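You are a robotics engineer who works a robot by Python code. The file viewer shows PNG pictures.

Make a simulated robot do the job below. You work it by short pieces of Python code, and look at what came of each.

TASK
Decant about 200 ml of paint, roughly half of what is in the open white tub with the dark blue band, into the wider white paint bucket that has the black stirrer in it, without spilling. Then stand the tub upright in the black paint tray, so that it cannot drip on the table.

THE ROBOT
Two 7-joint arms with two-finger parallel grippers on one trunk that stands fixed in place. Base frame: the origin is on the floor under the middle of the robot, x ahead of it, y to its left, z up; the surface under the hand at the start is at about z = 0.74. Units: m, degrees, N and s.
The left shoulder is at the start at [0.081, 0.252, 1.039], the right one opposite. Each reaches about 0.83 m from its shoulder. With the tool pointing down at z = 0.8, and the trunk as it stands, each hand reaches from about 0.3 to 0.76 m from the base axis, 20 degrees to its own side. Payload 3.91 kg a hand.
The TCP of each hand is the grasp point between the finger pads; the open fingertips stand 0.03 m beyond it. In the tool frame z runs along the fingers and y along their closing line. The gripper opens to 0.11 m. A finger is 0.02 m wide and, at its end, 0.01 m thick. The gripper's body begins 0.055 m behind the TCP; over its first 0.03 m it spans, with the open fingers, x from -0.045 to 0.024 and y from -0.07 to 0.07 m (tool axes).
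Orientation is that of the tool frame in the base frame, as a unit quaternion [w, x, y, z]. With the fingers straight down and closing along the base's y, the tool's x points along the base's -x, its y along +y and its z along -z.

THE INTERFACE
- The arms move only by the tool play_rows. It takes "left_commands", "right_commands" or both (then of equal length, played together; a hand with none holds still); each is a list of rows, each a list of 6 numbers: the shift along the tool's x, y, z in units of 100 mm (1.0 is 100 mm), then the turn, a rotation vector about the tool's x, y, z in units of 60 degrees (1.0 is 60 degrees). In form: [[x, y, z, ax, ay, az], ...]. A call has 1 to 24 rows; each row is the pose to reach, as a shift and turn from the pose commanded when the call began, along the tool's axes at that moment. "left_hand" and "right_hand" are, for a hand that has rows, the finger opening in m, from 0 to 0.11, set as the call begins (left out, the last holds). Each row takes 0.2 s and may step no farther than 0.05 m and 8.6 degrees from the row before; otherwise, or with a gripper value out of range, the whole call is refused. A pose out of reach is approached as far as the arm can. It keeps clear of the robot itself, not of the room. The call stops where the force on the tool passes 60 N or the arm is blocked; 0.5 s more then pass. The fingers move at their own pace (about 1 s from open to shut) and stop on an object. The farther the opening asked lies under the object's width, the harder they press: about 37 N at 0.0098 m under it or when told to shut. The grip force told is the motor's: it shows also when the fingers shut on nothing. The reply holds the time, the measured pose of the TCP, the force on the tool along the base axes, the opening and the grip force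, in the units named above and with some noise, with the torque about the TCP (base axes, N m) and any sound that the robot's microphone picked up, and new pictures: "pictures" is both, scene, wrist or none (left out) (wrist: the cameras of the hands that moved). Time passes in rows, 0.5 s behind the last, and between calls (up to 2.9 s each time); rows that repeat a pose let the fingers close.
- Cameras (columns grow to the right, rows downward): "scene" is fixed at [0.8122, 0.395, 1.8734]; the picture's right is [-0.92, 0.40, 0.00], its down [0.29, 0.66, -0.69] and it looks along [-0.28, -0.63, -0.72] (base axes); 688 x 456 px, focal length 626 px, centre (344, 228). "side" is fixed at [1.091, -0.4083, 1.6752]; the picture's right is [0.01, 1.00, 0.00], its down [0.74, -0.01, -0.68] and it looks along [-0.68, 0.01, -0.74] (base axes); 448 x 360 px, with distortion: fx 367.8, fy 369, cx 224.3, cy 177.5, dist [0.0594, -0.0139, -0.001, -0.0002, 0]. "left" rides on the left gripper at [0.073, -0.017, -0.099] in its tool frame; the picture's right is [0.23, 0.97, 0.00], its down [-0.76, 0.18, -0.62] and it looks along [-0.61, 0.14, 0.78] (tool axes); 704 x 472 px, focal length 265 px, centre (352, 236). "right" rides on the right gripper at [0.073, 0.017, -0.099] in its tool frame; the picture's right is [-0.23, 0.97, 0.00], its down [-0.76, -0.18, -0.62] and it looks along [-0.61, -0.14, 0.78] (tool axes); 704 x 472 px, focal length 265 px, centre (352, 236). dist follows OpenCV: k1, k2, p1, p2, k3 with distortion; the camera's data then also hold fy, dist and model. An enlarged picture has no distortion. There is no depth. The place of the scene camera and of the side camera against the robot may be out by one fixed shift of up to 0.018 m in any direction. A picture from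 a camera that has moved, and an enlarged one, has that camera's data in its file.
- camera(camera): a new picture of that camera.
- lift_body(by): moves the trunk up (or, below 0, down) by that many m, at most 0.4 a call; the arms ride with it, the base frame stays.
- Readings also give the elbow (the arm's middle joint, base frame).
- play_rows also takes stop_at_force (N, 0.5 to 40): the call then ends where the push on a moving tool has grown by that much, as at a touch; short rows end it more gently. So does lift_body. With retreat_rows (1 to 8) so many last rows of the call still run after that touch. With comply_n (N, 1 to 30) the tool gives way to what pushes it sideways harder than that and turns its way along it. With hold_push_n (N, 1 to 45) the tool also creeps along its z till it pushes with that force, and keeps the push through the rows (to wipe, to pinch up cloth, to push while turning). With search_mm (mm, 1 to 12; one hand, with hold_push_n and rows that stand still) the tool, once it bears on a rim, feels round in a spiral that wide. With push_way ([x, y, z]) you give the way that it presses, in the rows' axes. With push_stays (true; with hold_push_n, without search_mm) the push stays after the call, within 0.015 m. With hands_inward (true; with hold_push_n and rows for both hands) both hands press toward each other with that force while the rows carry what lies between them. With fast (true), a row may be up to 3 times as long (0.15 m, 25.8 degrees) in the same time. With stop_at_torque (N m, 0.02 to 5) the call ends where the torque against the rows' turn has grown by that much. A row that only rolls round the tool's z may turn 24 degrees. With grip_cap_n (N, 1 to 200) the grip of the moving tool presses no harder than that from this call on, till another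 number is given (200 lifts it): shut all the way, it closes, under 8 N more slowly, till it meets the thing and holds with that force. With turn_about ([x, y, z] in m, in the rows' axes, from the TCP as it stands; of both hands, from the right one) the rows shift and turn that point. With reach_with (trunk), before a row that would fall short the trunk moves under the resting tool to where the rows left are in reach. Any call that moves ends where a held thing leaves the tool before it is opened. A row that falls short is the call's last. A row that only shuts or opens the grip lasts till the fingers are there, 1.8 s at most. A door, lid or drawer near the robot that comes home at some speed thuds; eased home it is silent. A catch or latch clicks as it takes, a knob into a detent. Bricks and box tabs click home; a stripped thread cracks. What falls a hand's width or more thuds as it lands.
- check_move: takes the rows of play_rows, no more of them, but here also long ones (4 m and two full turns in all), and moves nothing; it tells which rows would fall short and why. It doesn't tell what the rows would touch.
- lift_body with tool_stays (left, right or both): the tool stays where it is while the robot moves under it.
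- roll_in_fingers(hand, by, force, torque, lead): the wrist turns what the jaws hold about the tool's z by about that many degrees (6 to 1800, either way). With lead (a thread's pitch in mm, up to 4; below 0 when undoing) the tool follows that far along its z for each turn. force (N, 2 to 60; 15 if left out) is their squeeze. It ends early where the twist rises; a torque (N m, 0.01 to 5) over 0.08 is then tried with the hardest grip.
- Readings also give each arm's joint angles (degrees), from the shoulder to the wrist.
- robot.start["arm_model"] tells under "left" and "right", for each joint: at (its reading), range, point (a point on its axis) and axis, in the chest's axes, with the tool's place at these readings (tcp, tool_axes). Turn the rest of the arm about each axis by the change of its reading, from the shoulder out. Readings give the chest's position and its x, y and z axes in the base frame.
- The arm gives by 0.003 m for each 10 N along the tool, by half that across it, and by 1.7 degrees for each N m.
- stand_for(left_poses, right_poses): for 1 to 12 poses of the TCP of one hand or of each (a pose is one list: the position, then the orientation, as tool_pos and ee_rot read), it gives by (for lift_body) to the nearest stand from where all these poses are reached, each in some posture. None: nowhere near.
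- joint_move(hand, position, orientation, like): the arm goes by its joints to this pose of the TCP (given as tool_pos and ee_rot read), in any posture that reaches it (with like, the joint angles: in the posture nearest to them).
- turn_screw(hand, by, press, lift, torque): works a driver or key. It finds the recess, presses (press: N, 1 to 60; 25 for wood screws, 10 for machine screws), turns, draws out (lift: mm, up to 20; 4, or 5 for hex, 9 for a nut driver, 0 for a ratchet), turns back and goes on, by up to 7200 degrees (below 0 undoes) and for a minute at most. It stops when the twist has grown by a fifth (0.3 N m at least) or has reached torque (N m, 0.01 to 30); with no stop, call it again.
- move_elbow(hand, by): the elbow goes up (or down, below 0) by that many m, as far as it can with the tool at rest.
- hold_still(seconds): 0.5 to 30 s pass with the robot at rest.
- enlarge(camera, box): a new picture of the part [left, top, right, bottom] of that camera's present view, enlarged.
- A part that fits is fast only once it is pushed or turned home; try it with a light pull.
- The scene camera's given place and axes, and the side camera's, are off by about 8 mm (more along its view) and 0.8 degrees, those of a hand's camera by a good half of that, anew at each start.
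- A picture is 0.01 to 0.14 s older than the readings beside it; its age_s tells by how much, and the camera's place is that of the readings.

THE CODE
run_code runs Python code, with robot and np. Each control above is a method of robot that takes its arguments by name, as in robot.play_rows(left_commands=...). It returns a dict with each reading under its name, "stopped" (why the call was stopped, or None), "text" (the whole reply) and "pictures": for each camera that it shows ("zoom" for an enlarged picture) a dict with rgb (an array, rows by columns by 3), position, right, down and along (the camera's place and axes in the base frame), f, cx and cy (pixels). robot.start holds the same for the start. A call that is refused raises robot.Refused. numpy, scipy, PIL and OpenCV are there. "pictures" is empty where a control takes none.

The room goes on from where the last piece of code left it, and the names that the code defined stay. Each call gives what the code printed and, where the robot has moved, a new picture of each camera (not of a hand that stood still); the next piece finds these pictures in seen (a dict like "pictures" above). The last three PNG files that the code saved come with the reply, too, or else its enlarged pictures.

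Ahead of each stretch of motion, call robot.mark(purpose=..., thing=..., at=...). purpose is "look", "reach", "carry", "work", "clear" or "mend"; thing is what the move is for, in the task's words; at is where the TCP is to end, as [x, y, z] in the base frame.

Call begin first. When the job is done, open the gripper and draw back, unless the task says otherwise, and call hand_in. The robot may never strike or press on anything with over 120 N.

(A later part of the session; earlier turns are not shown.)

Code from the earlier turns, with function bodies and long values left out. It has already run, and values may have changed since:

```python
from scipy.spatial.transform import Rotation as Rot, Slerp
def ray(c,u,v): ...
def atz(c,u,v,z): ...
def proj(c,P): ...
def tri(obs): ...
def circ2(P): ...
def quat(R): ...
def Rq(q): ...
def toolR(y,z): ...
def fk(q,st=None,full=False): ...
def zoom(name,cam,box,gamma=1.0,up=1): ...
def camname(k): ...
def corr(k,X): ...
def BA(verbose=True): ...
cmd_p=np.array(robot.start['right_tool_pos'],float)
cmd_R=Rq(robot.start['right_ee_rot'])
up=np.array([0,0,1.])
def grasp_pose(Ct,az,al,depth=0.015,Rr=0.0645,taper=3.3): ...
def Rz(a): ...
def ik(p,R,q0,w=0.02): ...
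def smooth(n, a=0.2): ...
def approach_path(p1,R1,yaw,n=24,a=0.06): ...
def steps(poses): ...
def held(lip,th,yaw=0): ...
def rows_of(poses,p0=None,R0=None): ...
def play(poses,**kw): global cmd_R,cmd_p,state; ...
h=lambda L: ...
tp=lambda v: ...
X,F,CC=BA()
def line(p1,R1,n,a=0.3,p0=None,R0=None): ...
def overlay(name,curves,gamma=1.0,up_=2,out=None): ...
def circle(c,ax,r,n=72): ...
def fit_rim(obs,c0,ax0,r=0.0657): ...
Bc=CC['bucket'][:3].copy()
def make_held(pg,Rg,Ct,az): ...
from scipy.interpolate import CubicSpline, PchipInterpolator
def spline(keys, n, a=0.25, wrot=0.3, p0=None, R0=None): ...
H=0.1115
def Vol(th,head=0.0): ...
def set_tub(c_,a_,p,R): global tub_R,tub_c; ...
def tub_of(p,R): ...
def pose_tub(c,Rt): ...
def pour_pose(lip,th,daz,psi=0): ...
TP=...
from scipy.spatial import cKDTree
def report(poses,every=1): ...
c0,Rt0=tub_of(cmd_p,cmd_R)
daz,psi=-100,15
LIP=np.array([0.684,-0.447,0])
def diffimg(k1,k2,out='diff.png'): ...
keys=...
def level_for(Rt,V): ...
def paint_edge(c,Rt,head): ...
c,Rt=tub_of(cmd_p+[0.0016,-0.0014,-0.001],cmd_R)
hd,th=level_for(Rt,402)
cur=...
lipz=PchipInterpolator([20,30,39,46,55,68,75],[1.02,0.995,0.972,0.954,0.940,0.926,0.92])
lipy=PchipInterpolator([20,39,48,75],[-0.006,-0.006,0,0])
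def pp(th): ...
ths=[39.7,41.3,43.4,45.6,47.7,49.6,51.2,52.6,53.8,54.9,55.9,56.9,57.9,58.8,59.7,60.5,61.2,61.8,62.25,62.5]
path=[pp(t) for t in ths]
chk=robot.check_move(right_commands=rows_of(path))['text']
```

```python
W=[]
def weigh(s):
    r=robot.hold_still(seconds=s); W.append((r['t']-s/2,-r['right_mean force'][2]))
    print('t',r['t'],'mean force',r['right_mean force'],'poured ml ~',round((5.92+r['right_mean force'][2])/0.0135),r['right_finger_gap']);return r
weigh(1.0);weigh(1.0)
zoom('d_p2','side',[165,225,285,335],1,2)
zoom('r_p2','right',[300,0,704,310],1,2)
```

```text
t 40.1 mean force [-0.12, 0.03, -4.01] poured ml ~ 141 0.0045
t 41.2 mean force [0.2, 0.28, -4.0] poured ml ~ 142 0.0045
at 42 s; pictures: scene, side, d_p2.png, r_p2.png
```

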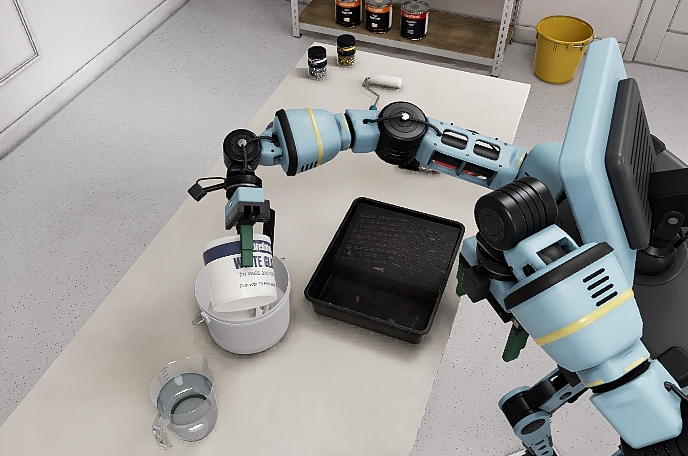

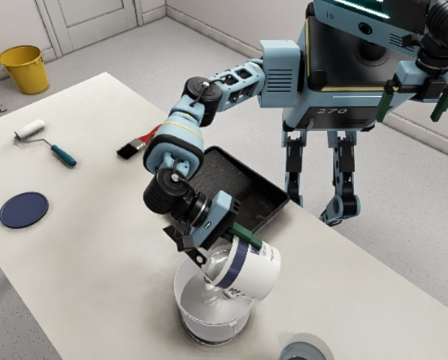

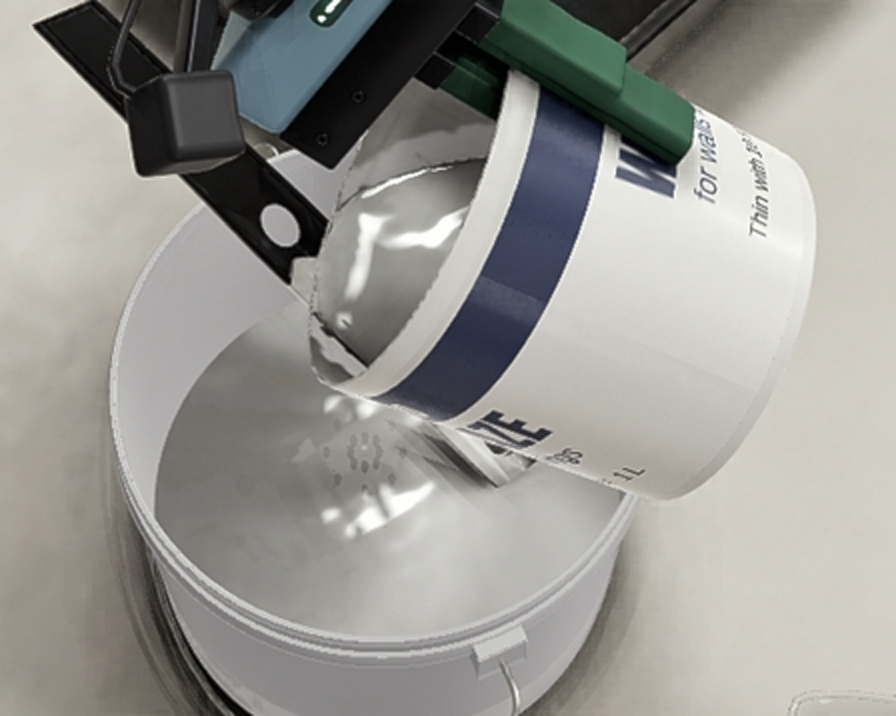

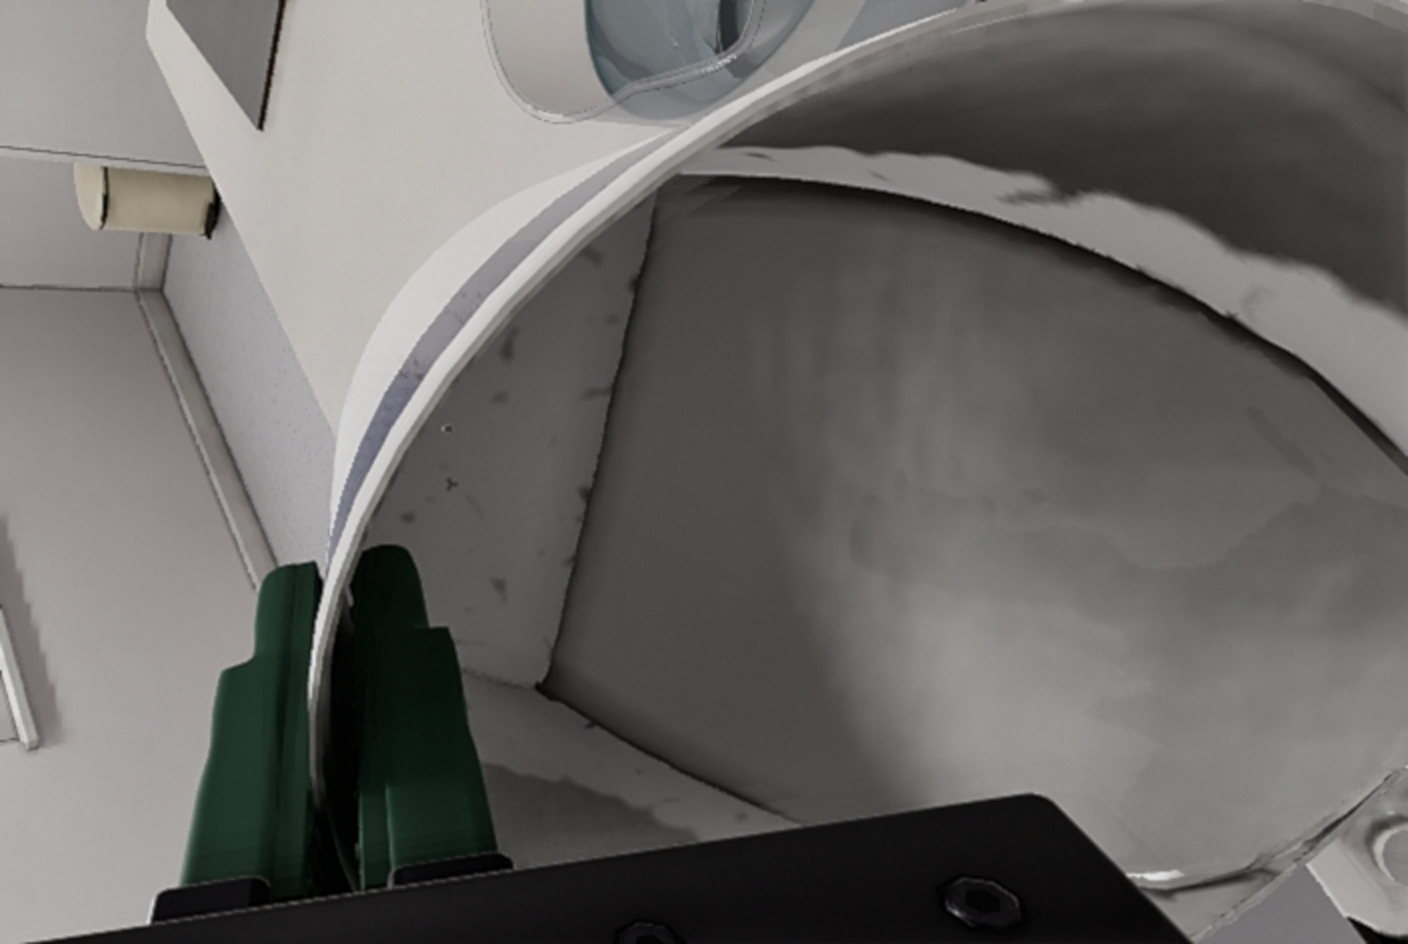

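```python
path=[pp(t) for t in [63.0,64.2,65.5,66.4,66.8]]
chk=robot.check_move(right_commands=rows_of(path+[pp(t) for t in (60,50,39)]))['text'];print(chk)
assert chk.startswith('every')
robot.mark(purpose='work',thing='pour paint from the tub into the white paint bucket',at=[float(v) for v in path[-1][0]])
r=play(path)
for i in range(4):
    r=weigh(1.5)
    if W[-1][1]<3.27: break
if W[-1][1]<3.40:
    back=[pp(t) for t in [65.3,62,57.5,52.5,48,44,41.2,39.6,39]]
    robot.mark(purpose='work',thing='tip the tub back over the white paint bucket',at=[float(v) for v in back[-1][0]])
    r=play(back)
    weigh(2.5)
zoom('d_p3','side',[165,225,285,335],1,2)
zoom('r_p3','right',[300,0,704,310],1,2)
zoom('s_p3','scene',[140,150,330,370],1,2)
```

```text
every row is in reach
t: 46.6
left_tool_pos: [0.4323, 0.0004, 1.1649]
left_ee_rot: [0.0, -0.001, 1.0, 0.0]
left_contact_force: [0.5, 0.3, -0.5]
left_torque: [0.02, 0.03, -0.02]
left_finger_gap: 0.1099
left_gripper_force: 0.0
left_joint angles: [153.2, 7.2, -71.7, 77.8, -63.1, 115.2, -98.3]
left_elbow: [0.3676, 0.2625, 1.212]
right_tool_pos: [0.682, -0.3712, 1.0316]
right_ee_rot: [-0.514, 0.839, 0.01, 0.178]
right_contact_force: [-0.1, 0.0, -4.0]
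right_torque: [0.03, 0.08, 0.02]
right_finger_gap: 0.0045
right_gripper_force: 36.4
right_joint angles: [-39.8, 134.0, 65.6, 41.9, -7.8, 79.2, -14.4]
right_elbow: [0.3265, -0.4702, 1.0972]
right joints allow a turn about the tool's z of: [200.0, -170.0]
trunk travel left (down, up): [-0.301, 0.214]
chest position: [0.0644, -0.0018, 1.0507]
chest axes: [[0.8326, 0.0001, -0.5539], [0.0, 1.0, 0.0002], [0.5539, -0.0001, 0.8326]]
err [ 0.0008 -0.0008 -0.0001] [-0.2515 -0.0738 -0.2204]
t 48.1 mean force [0.27, 0.1, -3.62] poured ml ~ 170 0.0045
t 49.7 mean force [0.17, -0.06, -3.4] poured ml ~ 187 0.0045
t 51.3 mean force [-0.13, -0.34, -3.36] poured ml ~ 190 0.0045
t 52.9 mean force [-0.15, 0.14, -3.38] poured ml ~ 188 0.0045
t: 55.2
left_tool_pos: [0.4324, 0.0006, 1.1648]
left_ee_rot: [0.0, -0.001, 1.0, 0.0]
left_contact_force: [0.2, -0.6, -0.1]
left_torque: [-0.01, -0.01, -0.01]
left_finger_gap: 0.1099
left_gripper_force: 0.0
left_joint angles: [153.1, 7.2, -71.7, 77.9, -63.1, 115.2, -98.2]
left_elbow: [0.365, 0.2668, 1.2118]
right_tool_pos: [0.6891, -0.3362, 1.0302]
right_ee_rot: [-0.305, 0.943, 0.03, 0.133]
right_contact_force: [0.0, 0.2, -3.8]
right_torque: [0.12, 0.1, -0.03]
right_finger_gap: 0.0045
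right_gripper_force: 37.3
right_joint angles: [-29.7, 142.4, 55.8, 46.0, -27.6, 77.2, -4.1]
right_elbow: [0.337, -0.4334, 1.1476]
right joints allow a turn about the tool's z of: [180.0, -170.0]
trunk travel left (down, up): [-0.301, 0.214]
chest position: [0.0644, -0.0017, 1.0512]
chest axes: [[0.8327, 0.0001, -0.5536], [0.0, 1.0, 0.0001], [0.5536, -0.0001, 0.8327]]
err [0.0009 0.0007 0.0006] [ 0.1917  0.1205 -0.0323]
t 57.7 mean force [0.12, 0.15, -3.3] poured ml ~ 194 0.0045
at 58 s; pictures: scene, right, side, d_p3.png, r_p3.png, s_p3.png
```

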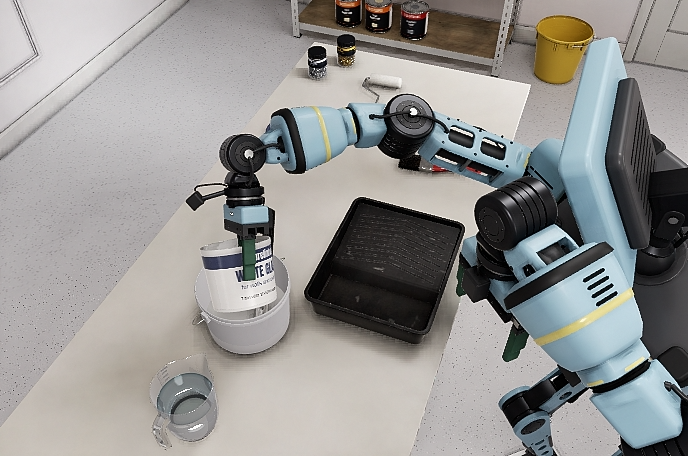

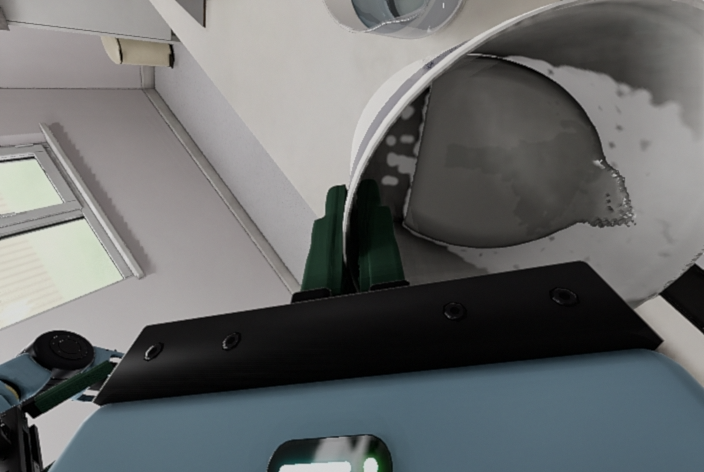

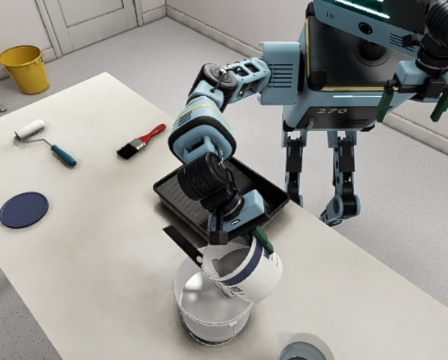

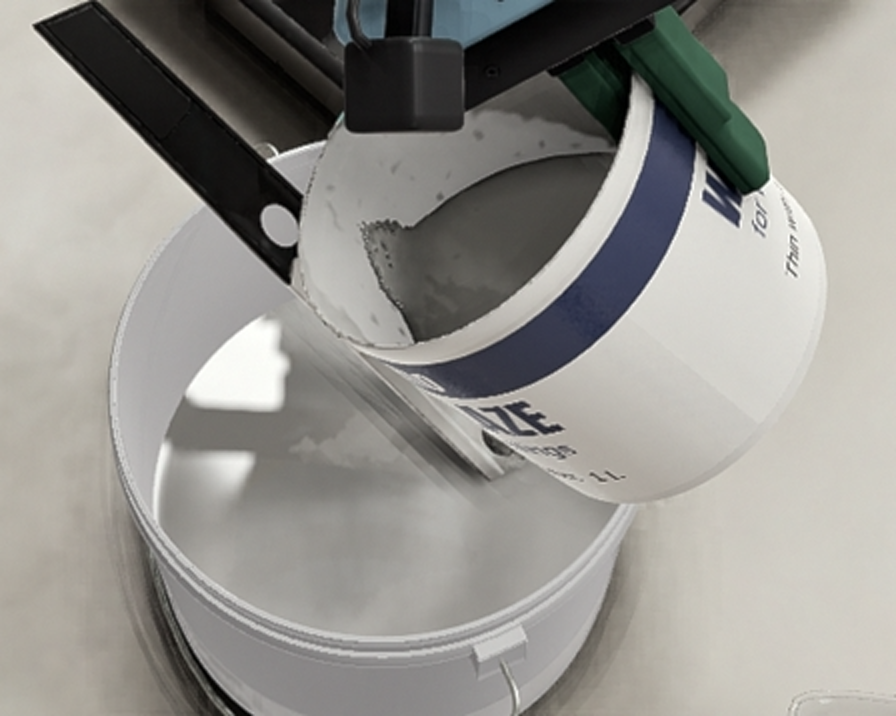

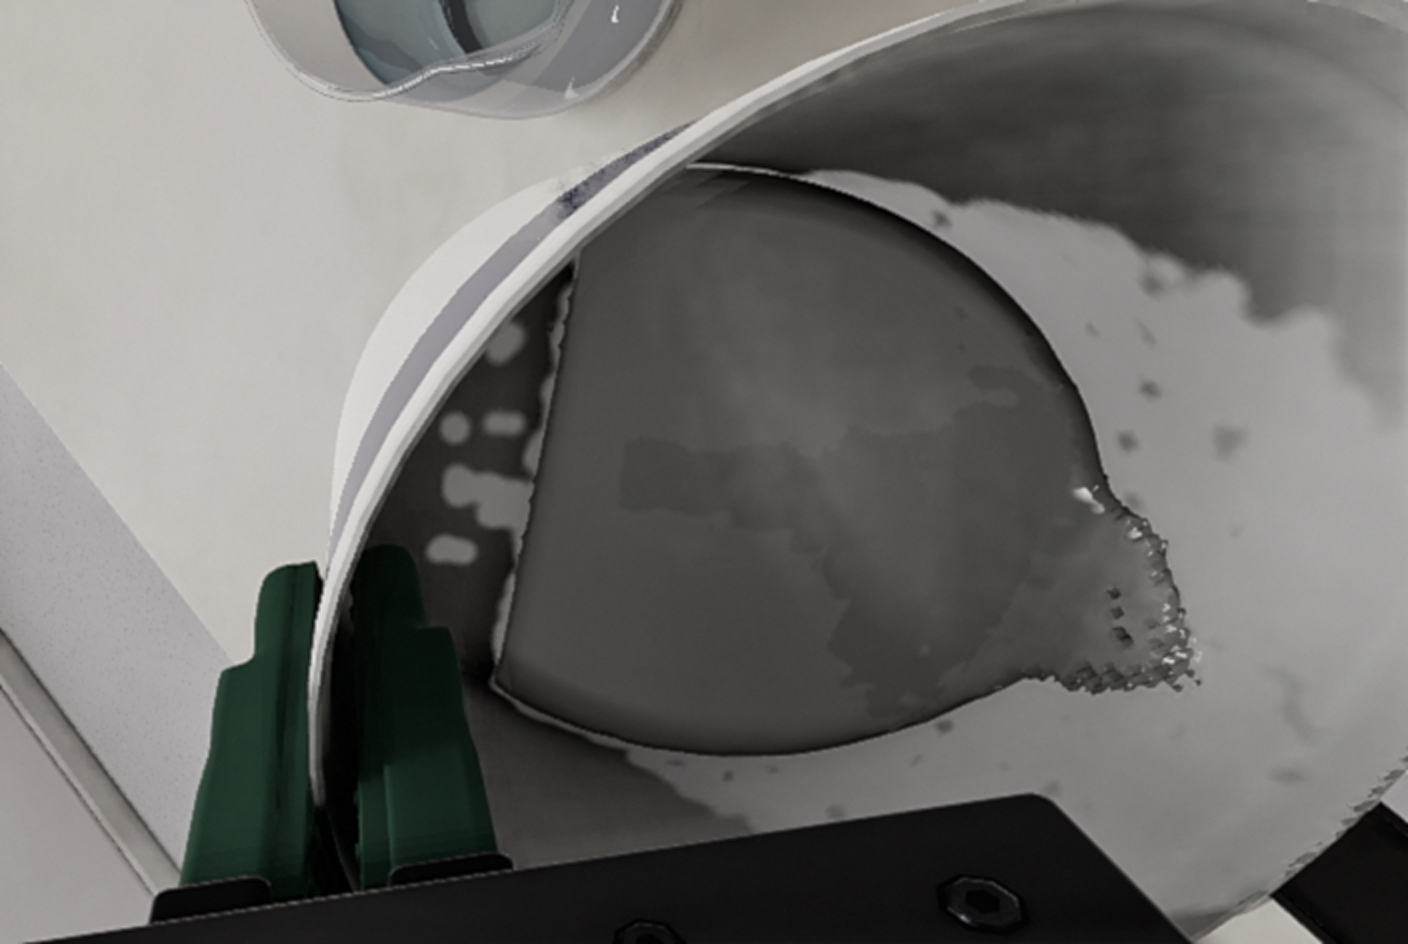

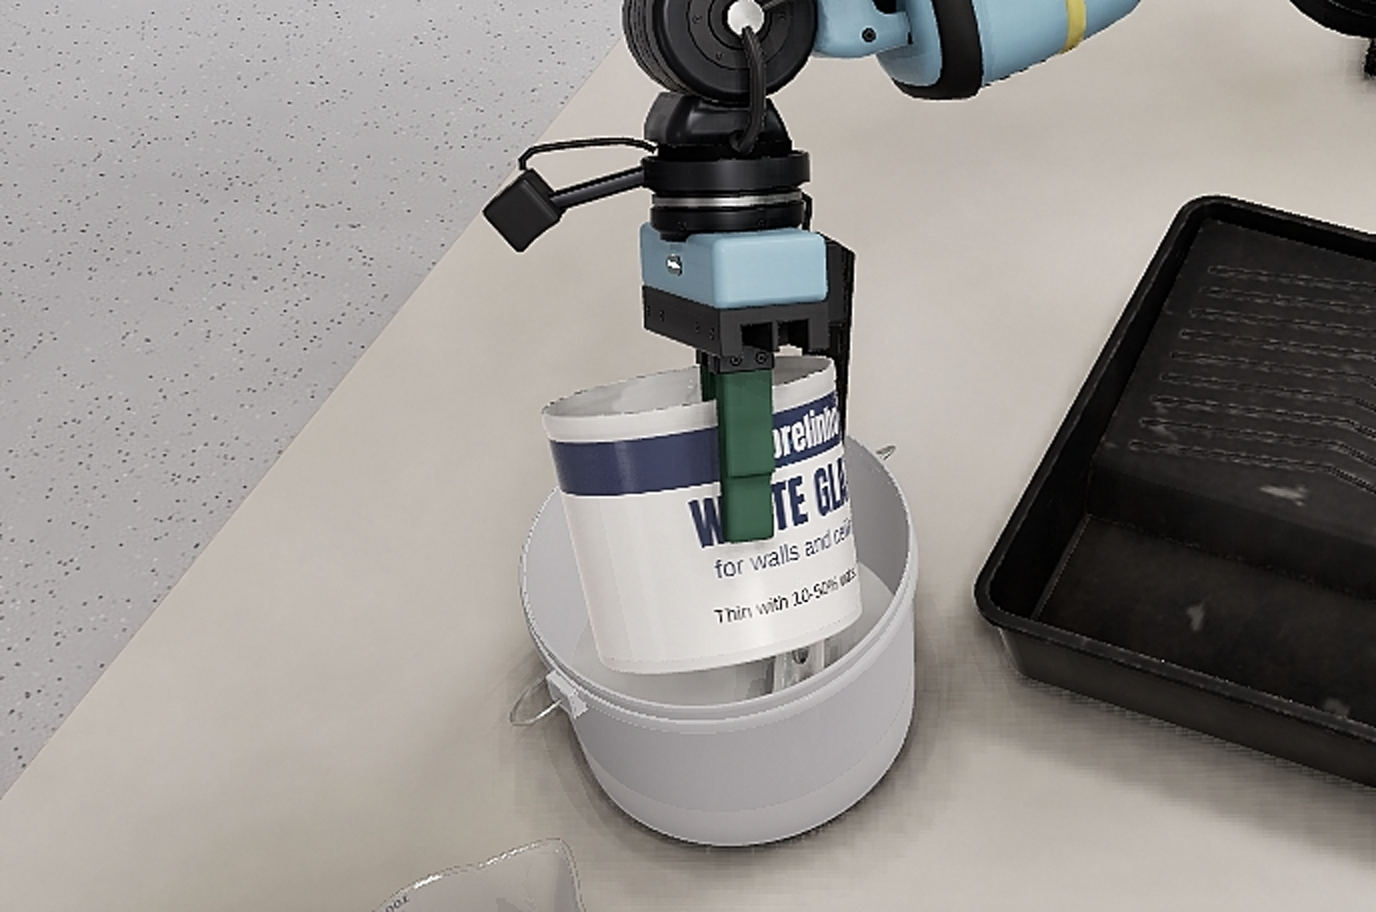

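```python
pm,Rm=np.array(r['right_tool_pos']),Rq(r['right_ee_rot'])
# volume from the paint edge in the hand camera, before and after (same tilt)
def vol_from(k,pix,p,R):
    c,Rt=tub_of(p,R)
    def f(hd):
        E_=paint_edge(c,Rt,hd[0]);U=proj(corr(k,X),E_)
        U=np.vstack([U[:-1]+(U[1:]-U[:-1])*s for s in np.linspace(0,1,30)])
        return cKDTree(U).query(np.array(pix))[0]
    hs=np.arange(-0.045,-0.01,0.0002);e=[np.mean(f([x])**2) for x in hs];hd=hs[int(np.argmin(e))]
    th=np.degrees(np.arccos(Rt[2,2]));return hd,Vol(th,hd),np.sqrt(min(e))
print(vol_from('r_p0',h([(950,180),(1110,258),(1190,355),(1238,470),(1228,600),(1160,700),(1080,765),(600,790)]),np.array([0.6898,-0.3383,1.0286]),Rq([-0.305,0.942,0.029,0.136])))
print(vol_from('r_p3',h([(800,178),(900,215),(1000,288),(1070,378),(1098,450),(980,697),(880,738),(760,755),(650,745)]),pm,Rm))
D=F['footD'];E=F['footE'];zf=0.743
c1=corr('r_well1',X);c2=corr('r_well2',X)
D=atz(c1,64,260,zf);E=atz(c2,191,119,zf);ex=(D-E)/np.linalg.norm(D-E);ey=np.array([-ex[1],ex[0],0]);print(D,E,ex,ey)
L=lambda P:np.array([(P-E)@ex,(P-E)@ey,P[2]])
print('floor edge',[L(atz(c,*uv,zf)) for c,uv in [(c1,(305,378)),(c1,(590,0)),(c2,(437,348)),(c2,(352,468))]])
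for zr in [0.795,0.80,0.805]:
    print(zr,'rim inner',[L(atz(c,*uv,zr))[:2] for c,uv in [(c1,(347,470)),(c1,(550,216)),(c2,(484,470))]],
      [L(atz(corr('s_well',X),*uv,zr))[:2] for uv in [(150,248),(450,339)]],[L(atz(corr('d_well',X),*uv,zr))[:2] for uv in [(200,300),(370,145)]])
print('step',L(F['edgeE']),L(F['ribA']),L(F['ribB']),L(F['ribB2']),L(F['ribC']))
# bottom of the tub seen from the scene camera
c,Rt=tub_of(np.array([0.6843,-0.3637,1.0281]),Rq([-0.484,0.858,0.012,0.171]))
overlay('s_p1',[(circle(c-H*Rt[:,2],Rt[:,2],0.0587,90),(255,0,0)),(circle(c,Rt[:,2],0.0657,90),(255,0,0))])
overlay('d_p1',[(circle(c-H*Rt[:,2],Rt[:,2],0.0587,90),(255,0,0)),(circle(c,Rt[:,2],0.0657,90),(255,0,0))])
```

```text
(np.float64(-0.017600000000000164), np.float64(390.4923712969588), np.float64(2.83576077864957))
(np.float64(-0.033800000000000066), np.float64(201.69341040365302), np.float64(2.252727955209881))
[ 0.4786 -0.4711  0.743 ] [ 0.3073 -0.3004  0.743 ] [ 0.7083 -0.7059 -0.    ] [0.7059 0.7083 0.    ]
floor edge [array([0.2346, 0.1072, 0.743 ]), array([0.0621, 0.1075, 0.743 ]), array([0.007 , 0.1068, 0.743 ]), array([0.0497, 0.1083, 0.743 ])]
0.795 rim inner [array([0.2369, 0.1247]), array([0.1176, 0.1243]), array([0.0241, 0.1247])] [array([0.1924, 0.1149]), array([0.0464, 0.1134])] [array([0.2059, 0.1175]), array([0.0378, 0.1151])]
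0.8 rim inner [array([0.2345, 0.1225]), array([0.1165, 0.1222]), array([0.0238, 0.1225])] [array([0.1909, 0.1183]), array([0.0456, 0.1168])] [array([0.2084, 0.1196]), array([0.0413, 0.1172])]
0.805 rim inner [array([0.2322, 0.1204]), array([0.1153, 0.12  ]), array([0.0236, 0.1204])] [array([0.1894, 0.1218]), array([0.0448, 0.1202])] [array([0.2108, 0.1216]), array([0.0447, 0.1193])]
step [-0.0063 -0.0195  0.7647] [ 0.2293 -0.0351  0.7714] [ 0.0106 -0.0369  0.7698] [ 0.011  -0.053   0.7718] [ 0.1202 -0.0577  0.7718]
at 58 s; pictures: s_p1_o.png, d_p1_o.png
```

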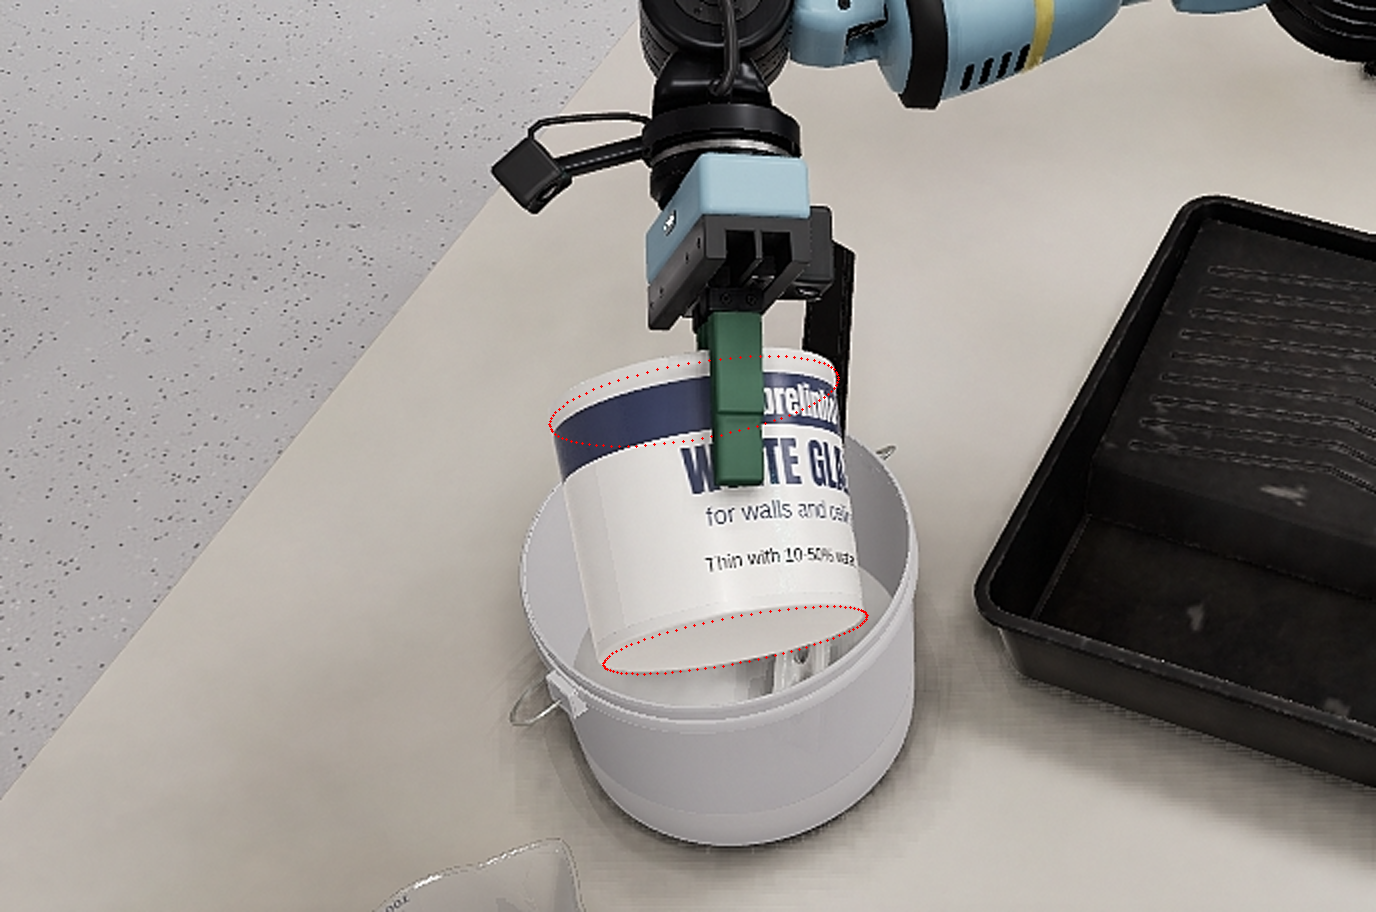

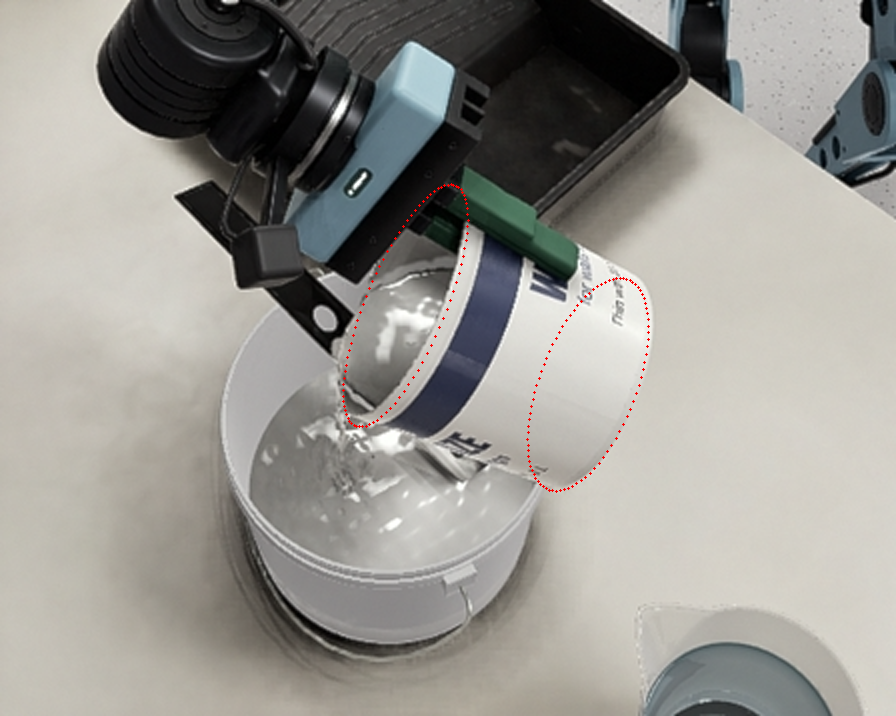

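```python
def tray_pose(s,e,zb,phi,azn):
    T=Rot.from_rotvec(np.cross(up,ey)*np.radians(phi)).as_matrix()
    b=E+s*ex+e*ey;b[2]=zb
    return pose_tub(b+H*T[:,2],T@Rz(azn))
def tilt(d,th): return Rot.from_rotvec(np.cross(up,d)*np.radians(th)).as_matrix()
dd=np.array([np.cos(np.radians(daz)),np.sin(np.radians(daz)),0])
keys=[pose_tub([0.655,-0.396,1.02],tilt(dd,25)@Rz(98)),pose_tub([0.575,-0.385,1.015],tilt(dd,10)@Rz(105)),pose_tub([0.49,-0.37,0.995],tilt(dd,1)@Rz(112)),tray_pose(0.143,0.045,0.825,3,117),tray_pose(0.14,0.047,0.767,4,118)]
path=spline(keys,22,0.25)
report(path);print(steps(path))
for p,R in path[-10:]:
    c,Rt=tub_of(p,R);P=c+TP@Rt.T;Pl=np.array([L(x) for x in P]);m=Pl[:,2]<0.808
    print('low',Pl[:,2].min().round(3),'ey range',(Pl[m,1].min().round(3),Pl[m,1].max().round(3),Pl[m,0].max().round(3)) if m.any() else None)
chk=robot.check_move(right_commands=rows_of(path+[tray_pose(0.14,0.049,0.745,4,118)]))['text'];print(chk)
```

```text
0 tcp [ 0.6872 -0.3366  1.0294] th 38.5 lip [ 0.683  -0.4532  0.9727] low 0.890 stir 0.075 rim 0.033 wr 0.610 wy -0.446
1 tcp [ 0.6841 -0.3357  1.0287] th 37.1 lip [ 0.6799 -0.4536  0.9749] low 0.890 stir 0.073 rim 0.033 wr 0.607 wy -0.441
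2 tcp [ 0.6787 -0.3343  1.0274] th 34.9 lip [ 0.6745 -0.4542  0.9783] low 0.891 stir 0.069 rim 0.033 wr 0.601 wy -0.434
3 tcp [ 0.6705 -0.3324  1.0255] th 31.8 lip [ 0.6665 -0.4546  0.9829] low 0.892 stir 0.065 rim 0.032 wr 0.592 wy -0.424
4 tcp [ 0.659  -0.3302  1.0227] th 28.1 lip [ 0.6555 -0.4548  0.9882] low 0.893 stir 0.059 rim 0.030 wr 0.581 wy -0.412
5 tcp [ 0.6434 -0.3279  1.0189] th 24.0 lip [ 0.641  -0.4545  0.9934] low 0.894 stir 0.053 rim 0.028 wr 0.565 wy -0.398
6 tcp [ 0.6256 -0.3262  1.0146] th 20.2 lip [ 0.6245 -0.454   0.9976] low 0.895 stir 0.048 rim 0.025 wr 0.547 wy -0.385
7 tcp [ 0.6057 -0.3246  1.0096] th 16.6 lip [ 0.6062 -0.4529  1.0007] low 0.896 stir 0.045 rim 0.023 wr 0.527 wy -0.373
8 tcp [ 0.5846 -0.3231  1.0043] th 13.4 lip [ 0.5867 -0.4514  1.0028] low 0.896 stir 0.045 rim 0.023 wr 0.506 wy -0.362
9 tcp [ 0.563  -0.3214  0.9985] th 10.4 lip [ 0.5669 -0.4491  1.0036] low 0.895 stir 0.049 rim 0.023 wr 0.484 wy -0.352
10 tcp [ 0.5406 -0.3192  0.9926] th 7.8 lip [ 0.5459 -0.4459  1.0036] low 0.894 stir 0.056 rim 0.023 wr 0.461 wy -0.342
11 tcp [ 0.5164 -0.3163  0.9865] th 5.2 lip [ 0.5219 -0.4416  1.0032] low 0.893 stir 0.068 rim 0.026 wr 0.435 wy -0.332
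12 tcp [ 0.4923 -0.3137  0.9793] th 3.0 lip [ 0.4969 -0.437   1.0008] low 0.890 stir 0.082 rim 0.037 wr 0.410 wy -0.322
13 tcp [ 0.4704 -0.3121  0.9702] th 1.2 lip [ 0.4784 -0.4344  0.9953] low 0.884 stir 0.096 rim 0.051 wr 0.387 wy -0.316
14 tcp [ 0.4491 -0.3117  0.9564] th 0.4 lip [ 0.5398 -0.3662  0.9834] low 0.872 stir 0.111 rim 0.069 wr 0.365 wy -0.312
15 tcp [ 0.4279 -0.3115  0.936 ] th 1.7 lip [ 0.5042 -0.3232  0.9622] low 0.851 stir 0.127 rim 0.087 wr 0.342 wy -0.309
16 tcp [ 0.4158 -0.3111  0.9125] th 2.8 lip [ 0.4913 -0.3192  0.9379] low 0.827 stir 0.135 rim 0.096 wr 0.327 wy -0.307
17 tcp [ 0.415  -0.3103  0.8922] th 3.4 lip [ 0.4908 -0.3176  0.917 ] low 0.806 stir 0.134 rim 0.095 wr 0.323 wy -0.305
18 tcp [ 0.4147 -0.3091  0.8743] th 3.7 lip [ 0.4909 -0.3159  0.8989] low 0.788 stir 0.134 rim 0.094 wr 0.322 wy -0.303
19 tcp [ 0.4147 -0.3079  0.8607] th 3.9 lip [ 0.4911 -0.3147  0.8851] low 0.774 stir 0.133 rim 0.093 wr 0.321 wy -0.301
20 tcp [ 0.4146 -0.3072  0.8522] th 4.0 lip [ 0.4914 -0.3142  0.8765] low 0.766 stir 0.133 rim 0.092 wr 0.321 wy -0.301
21 tcp [ 0.4146 -0.307   0.8493] th 4.0 lip [ 0.4914 -0.314   0.8736] low 0.763 stir 0.133 rim 0.092 wr 0.321 wy -0.300
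(np.float64(0.029381429794135085), np.float64(4.257790664559497))
low 0.89 ey range None
low 0.884 ey range None
low 0.872 ey range None
low 0.851 ey range None
low 0.827 ey range None
low 0.806 ey range (np.float64(0.073), np.float64(0.104), np.float64(0.191))
low 0.788 ey range (np.float64(-0.013), np.float64(0.106), np.float64(0.201))
low 0.774 ey range (np.float64(-0.012), np.float64(0.109), np.float64(0.201))
low 0.766 ey range (np.float64(-0.012), np.float64(0.111), np.float64(0.201))
low 0.763 ey range (np.float64(-0.012), np.float64(0.111), np.float64(0.201))
every row is in reach
at 58 s; pictures: scene, side
```

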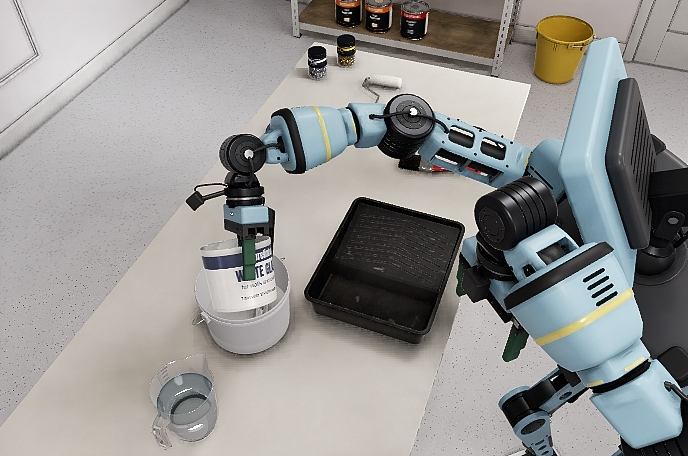

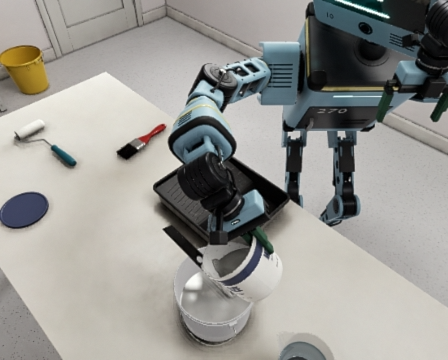

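```python
robot.mark(purpose='carry',thing='tub into the black paint tray',at=[float(v) for v in tray_pose(0.14,0.049,0.7475,4,118)[0]])
r=play(path)
zoom('r_t0','right',[150,0,704,330],0.7,2)
zoom('s_t0','scene',[290,210,450,350],0.7,2)
zoom('d_t0','side',[170,140,300,260],0.7,2)
```

```text
t: 62.4
left_tool_pos: [0.4322, 0.0006, 1.1649]
left_ee_rot: [0.0, -0.001, 1.0, 0.0]
left_contact_force: [-0.7, 1.1, -0.9]
left_torque: [0.01, -0.01, -0.01]
left_finger_gap: 0.1099
left_gripper_force: 0.1
left_joint angles: [153.0, 7.3, -71.8, 78.0, -63.2, 115.1, -98.2]
left_elbow: [0.365, 0.2668, 1.2118]
right_tool_pos: [0.4158, -0.3069, 0.8487]
right_ee_rot: [0.026, 0.966, 0.254, 0.035]
right_contact_force: [-0.9, 0.3, -3.6]
right_torque: [0.2, 0.07, -0.02]
right_finger_gap: 0.0045
right_gripper_force: 37.0
right_joint angles: [-3.0, 128.4, 24.7, 130.5, -82.2, 56.8, 30.7]
right_elbow: [0.2324, -0.508, 1.1973]
right joints allow a turn about the tool's z of: [150.0, -200.0]
trunk travel left (down, up): [-0.301, 0.214]
chest position: [0.0648, 0.0, 1.0505]
chest axes: [[0.8332, 0.0, -0.5529], [0.0, 1.0, 0.0001], [0.5529, -0.0001, 0.8332]]
err [ 0.0012  0.0001 -0.0006] [ 0.1552 -0.0231 -0.0626]
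at 63 s; pictures: scene, right, side, r_t0.png, s_t0.png, d_t0.png
```

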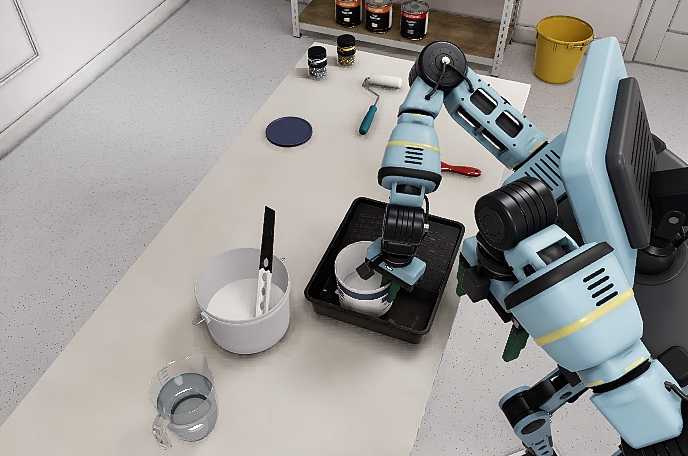

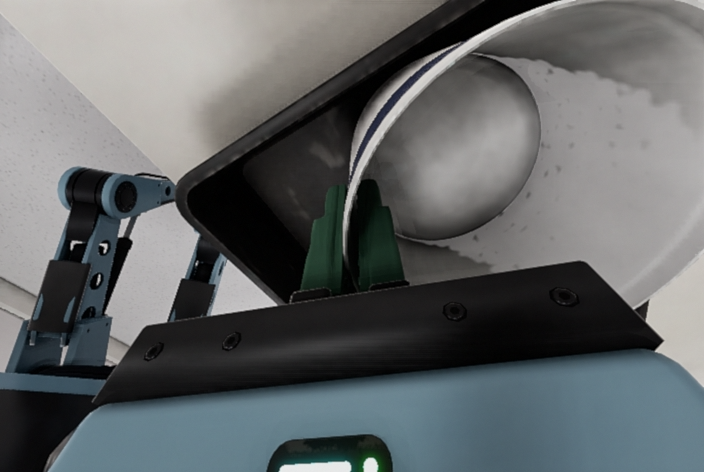

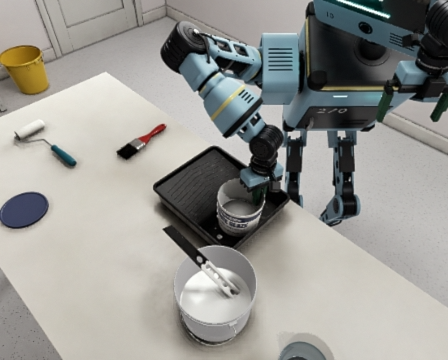

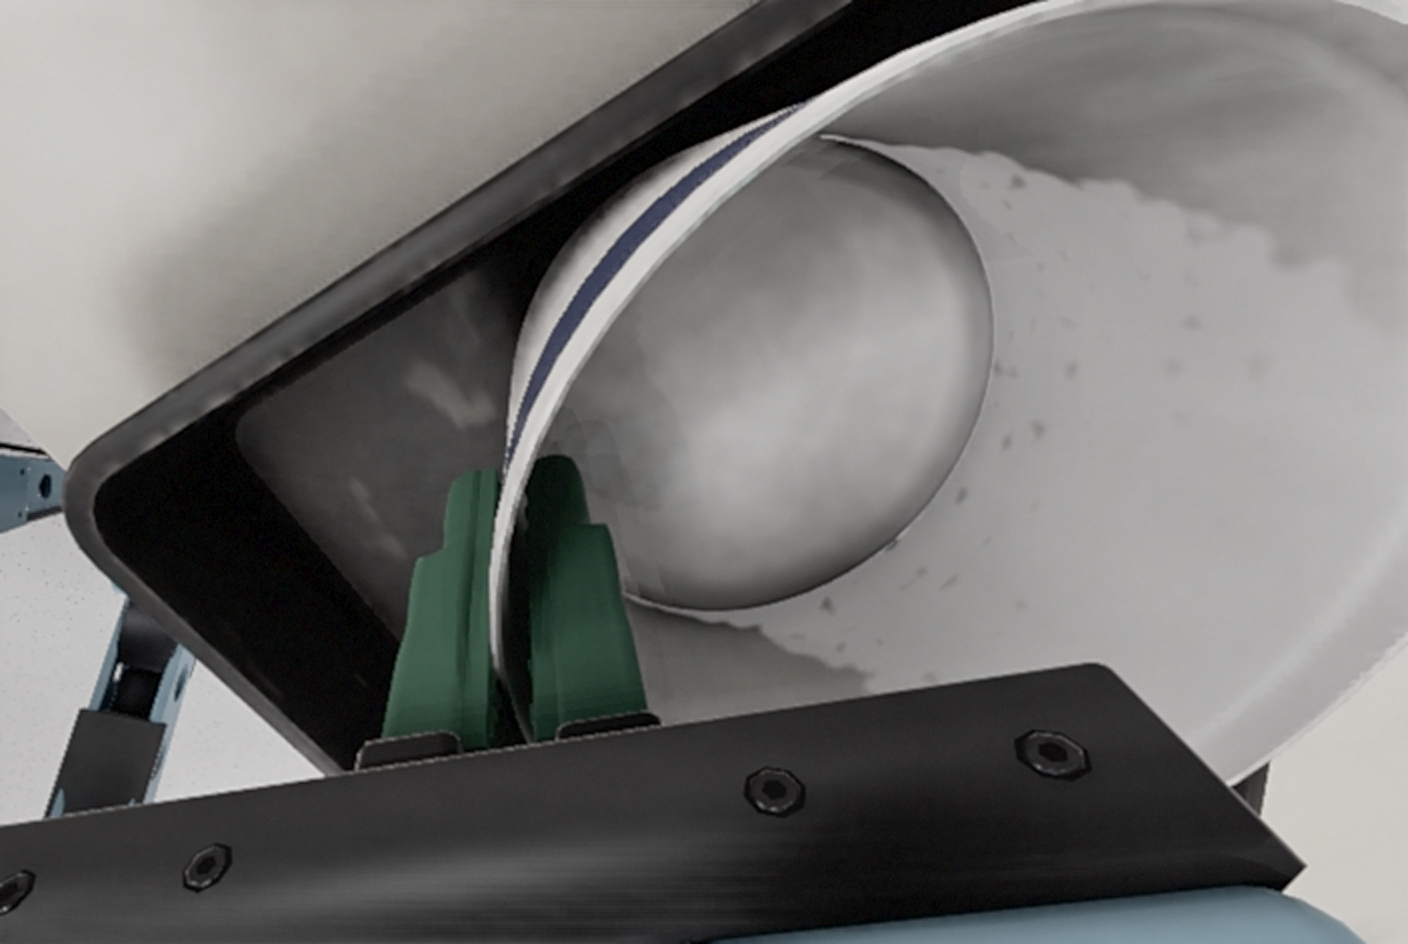

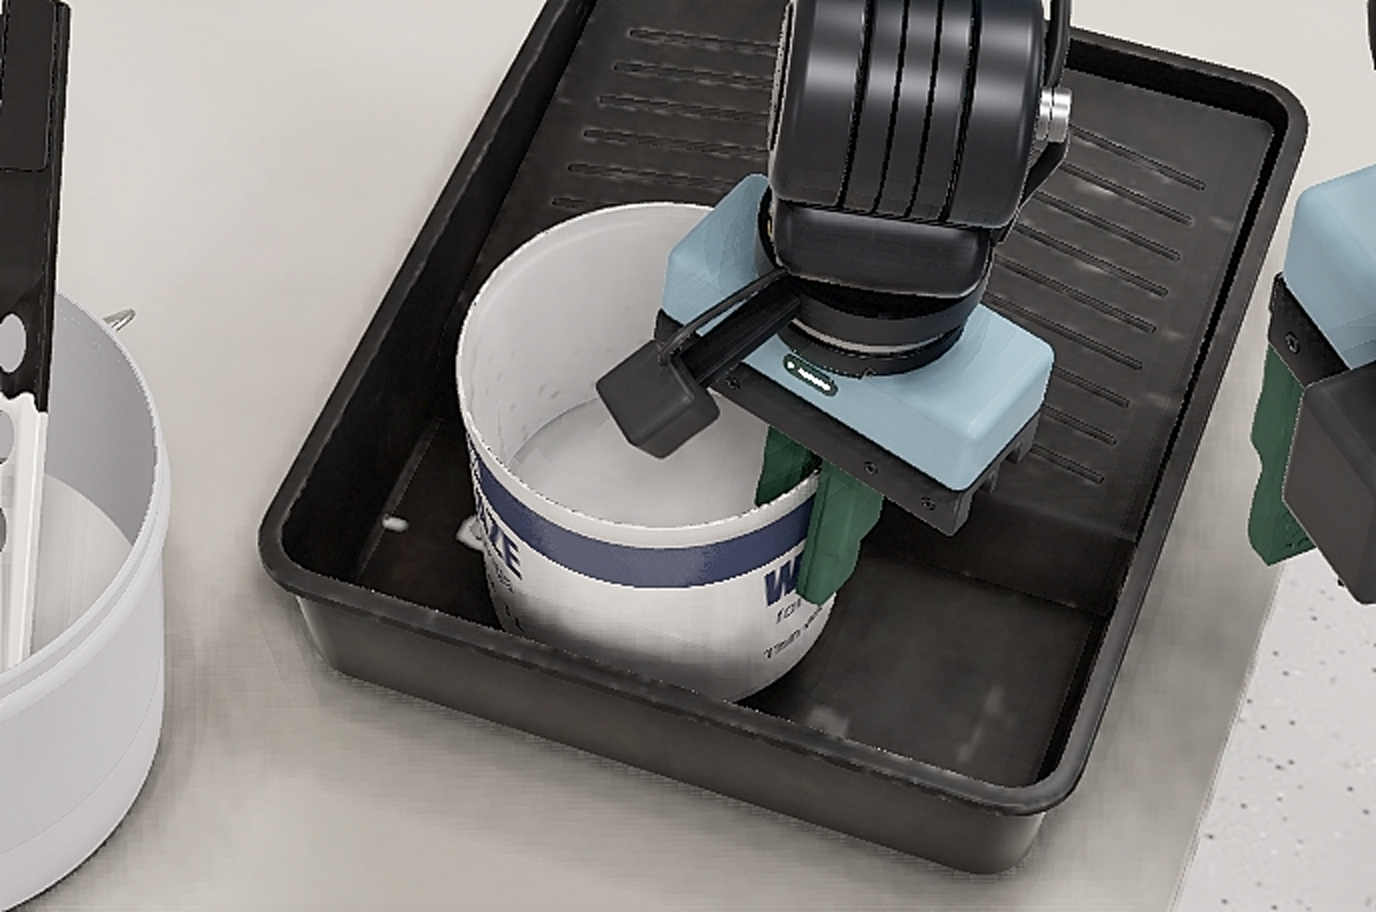

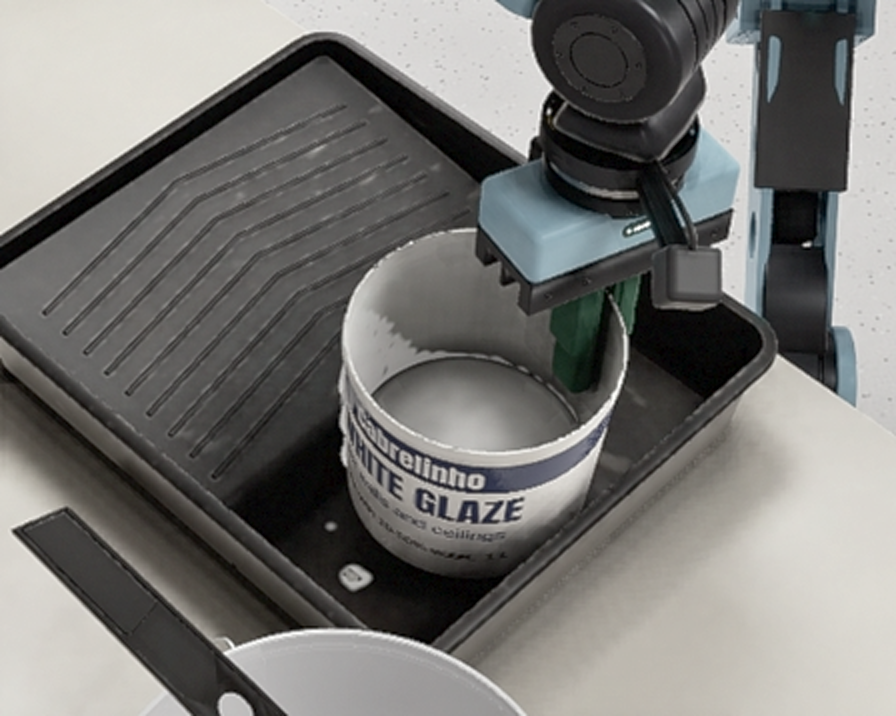

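```python
pm,Rm=np.array(r['right_tool_pos']),Rq(r['right_ee_rot'])
c,Rt=tub_of(pm,Rm)
def tl(e,z,n=50): return np.array([E*[1,1,0]+s*ex+e*ey+z*up for s in np.linspace(0,0.24,n)])
cur=[(circle(c-H*Rt[:,2],Rt[:,2],0.0587,90),(255,0,0)),(circle(c,Rt[:,2],0.0657,90),(255,0,0)),(tl(0.1075,0.743),(0,255,0)),(tl(0.1205,0.803),(0,255,255)),(tl(0,0.743),(0,255,0)),(tl(-0.0195,0.7647),(255,255,0))]
overlay('r_t0',cur,0.6);overlay('d_t0',cur,0.6);overlay('s_t0',cur,0.6)
print(L(c-H*Rt[:,2]),L(c))
```

```text
[0.1406 0.048  0.7662] [0.1408 0.0555 0.8774]
at 63 s; pictures: r_t0_o.png, d_t0_o.png, s_t0_o.png
```

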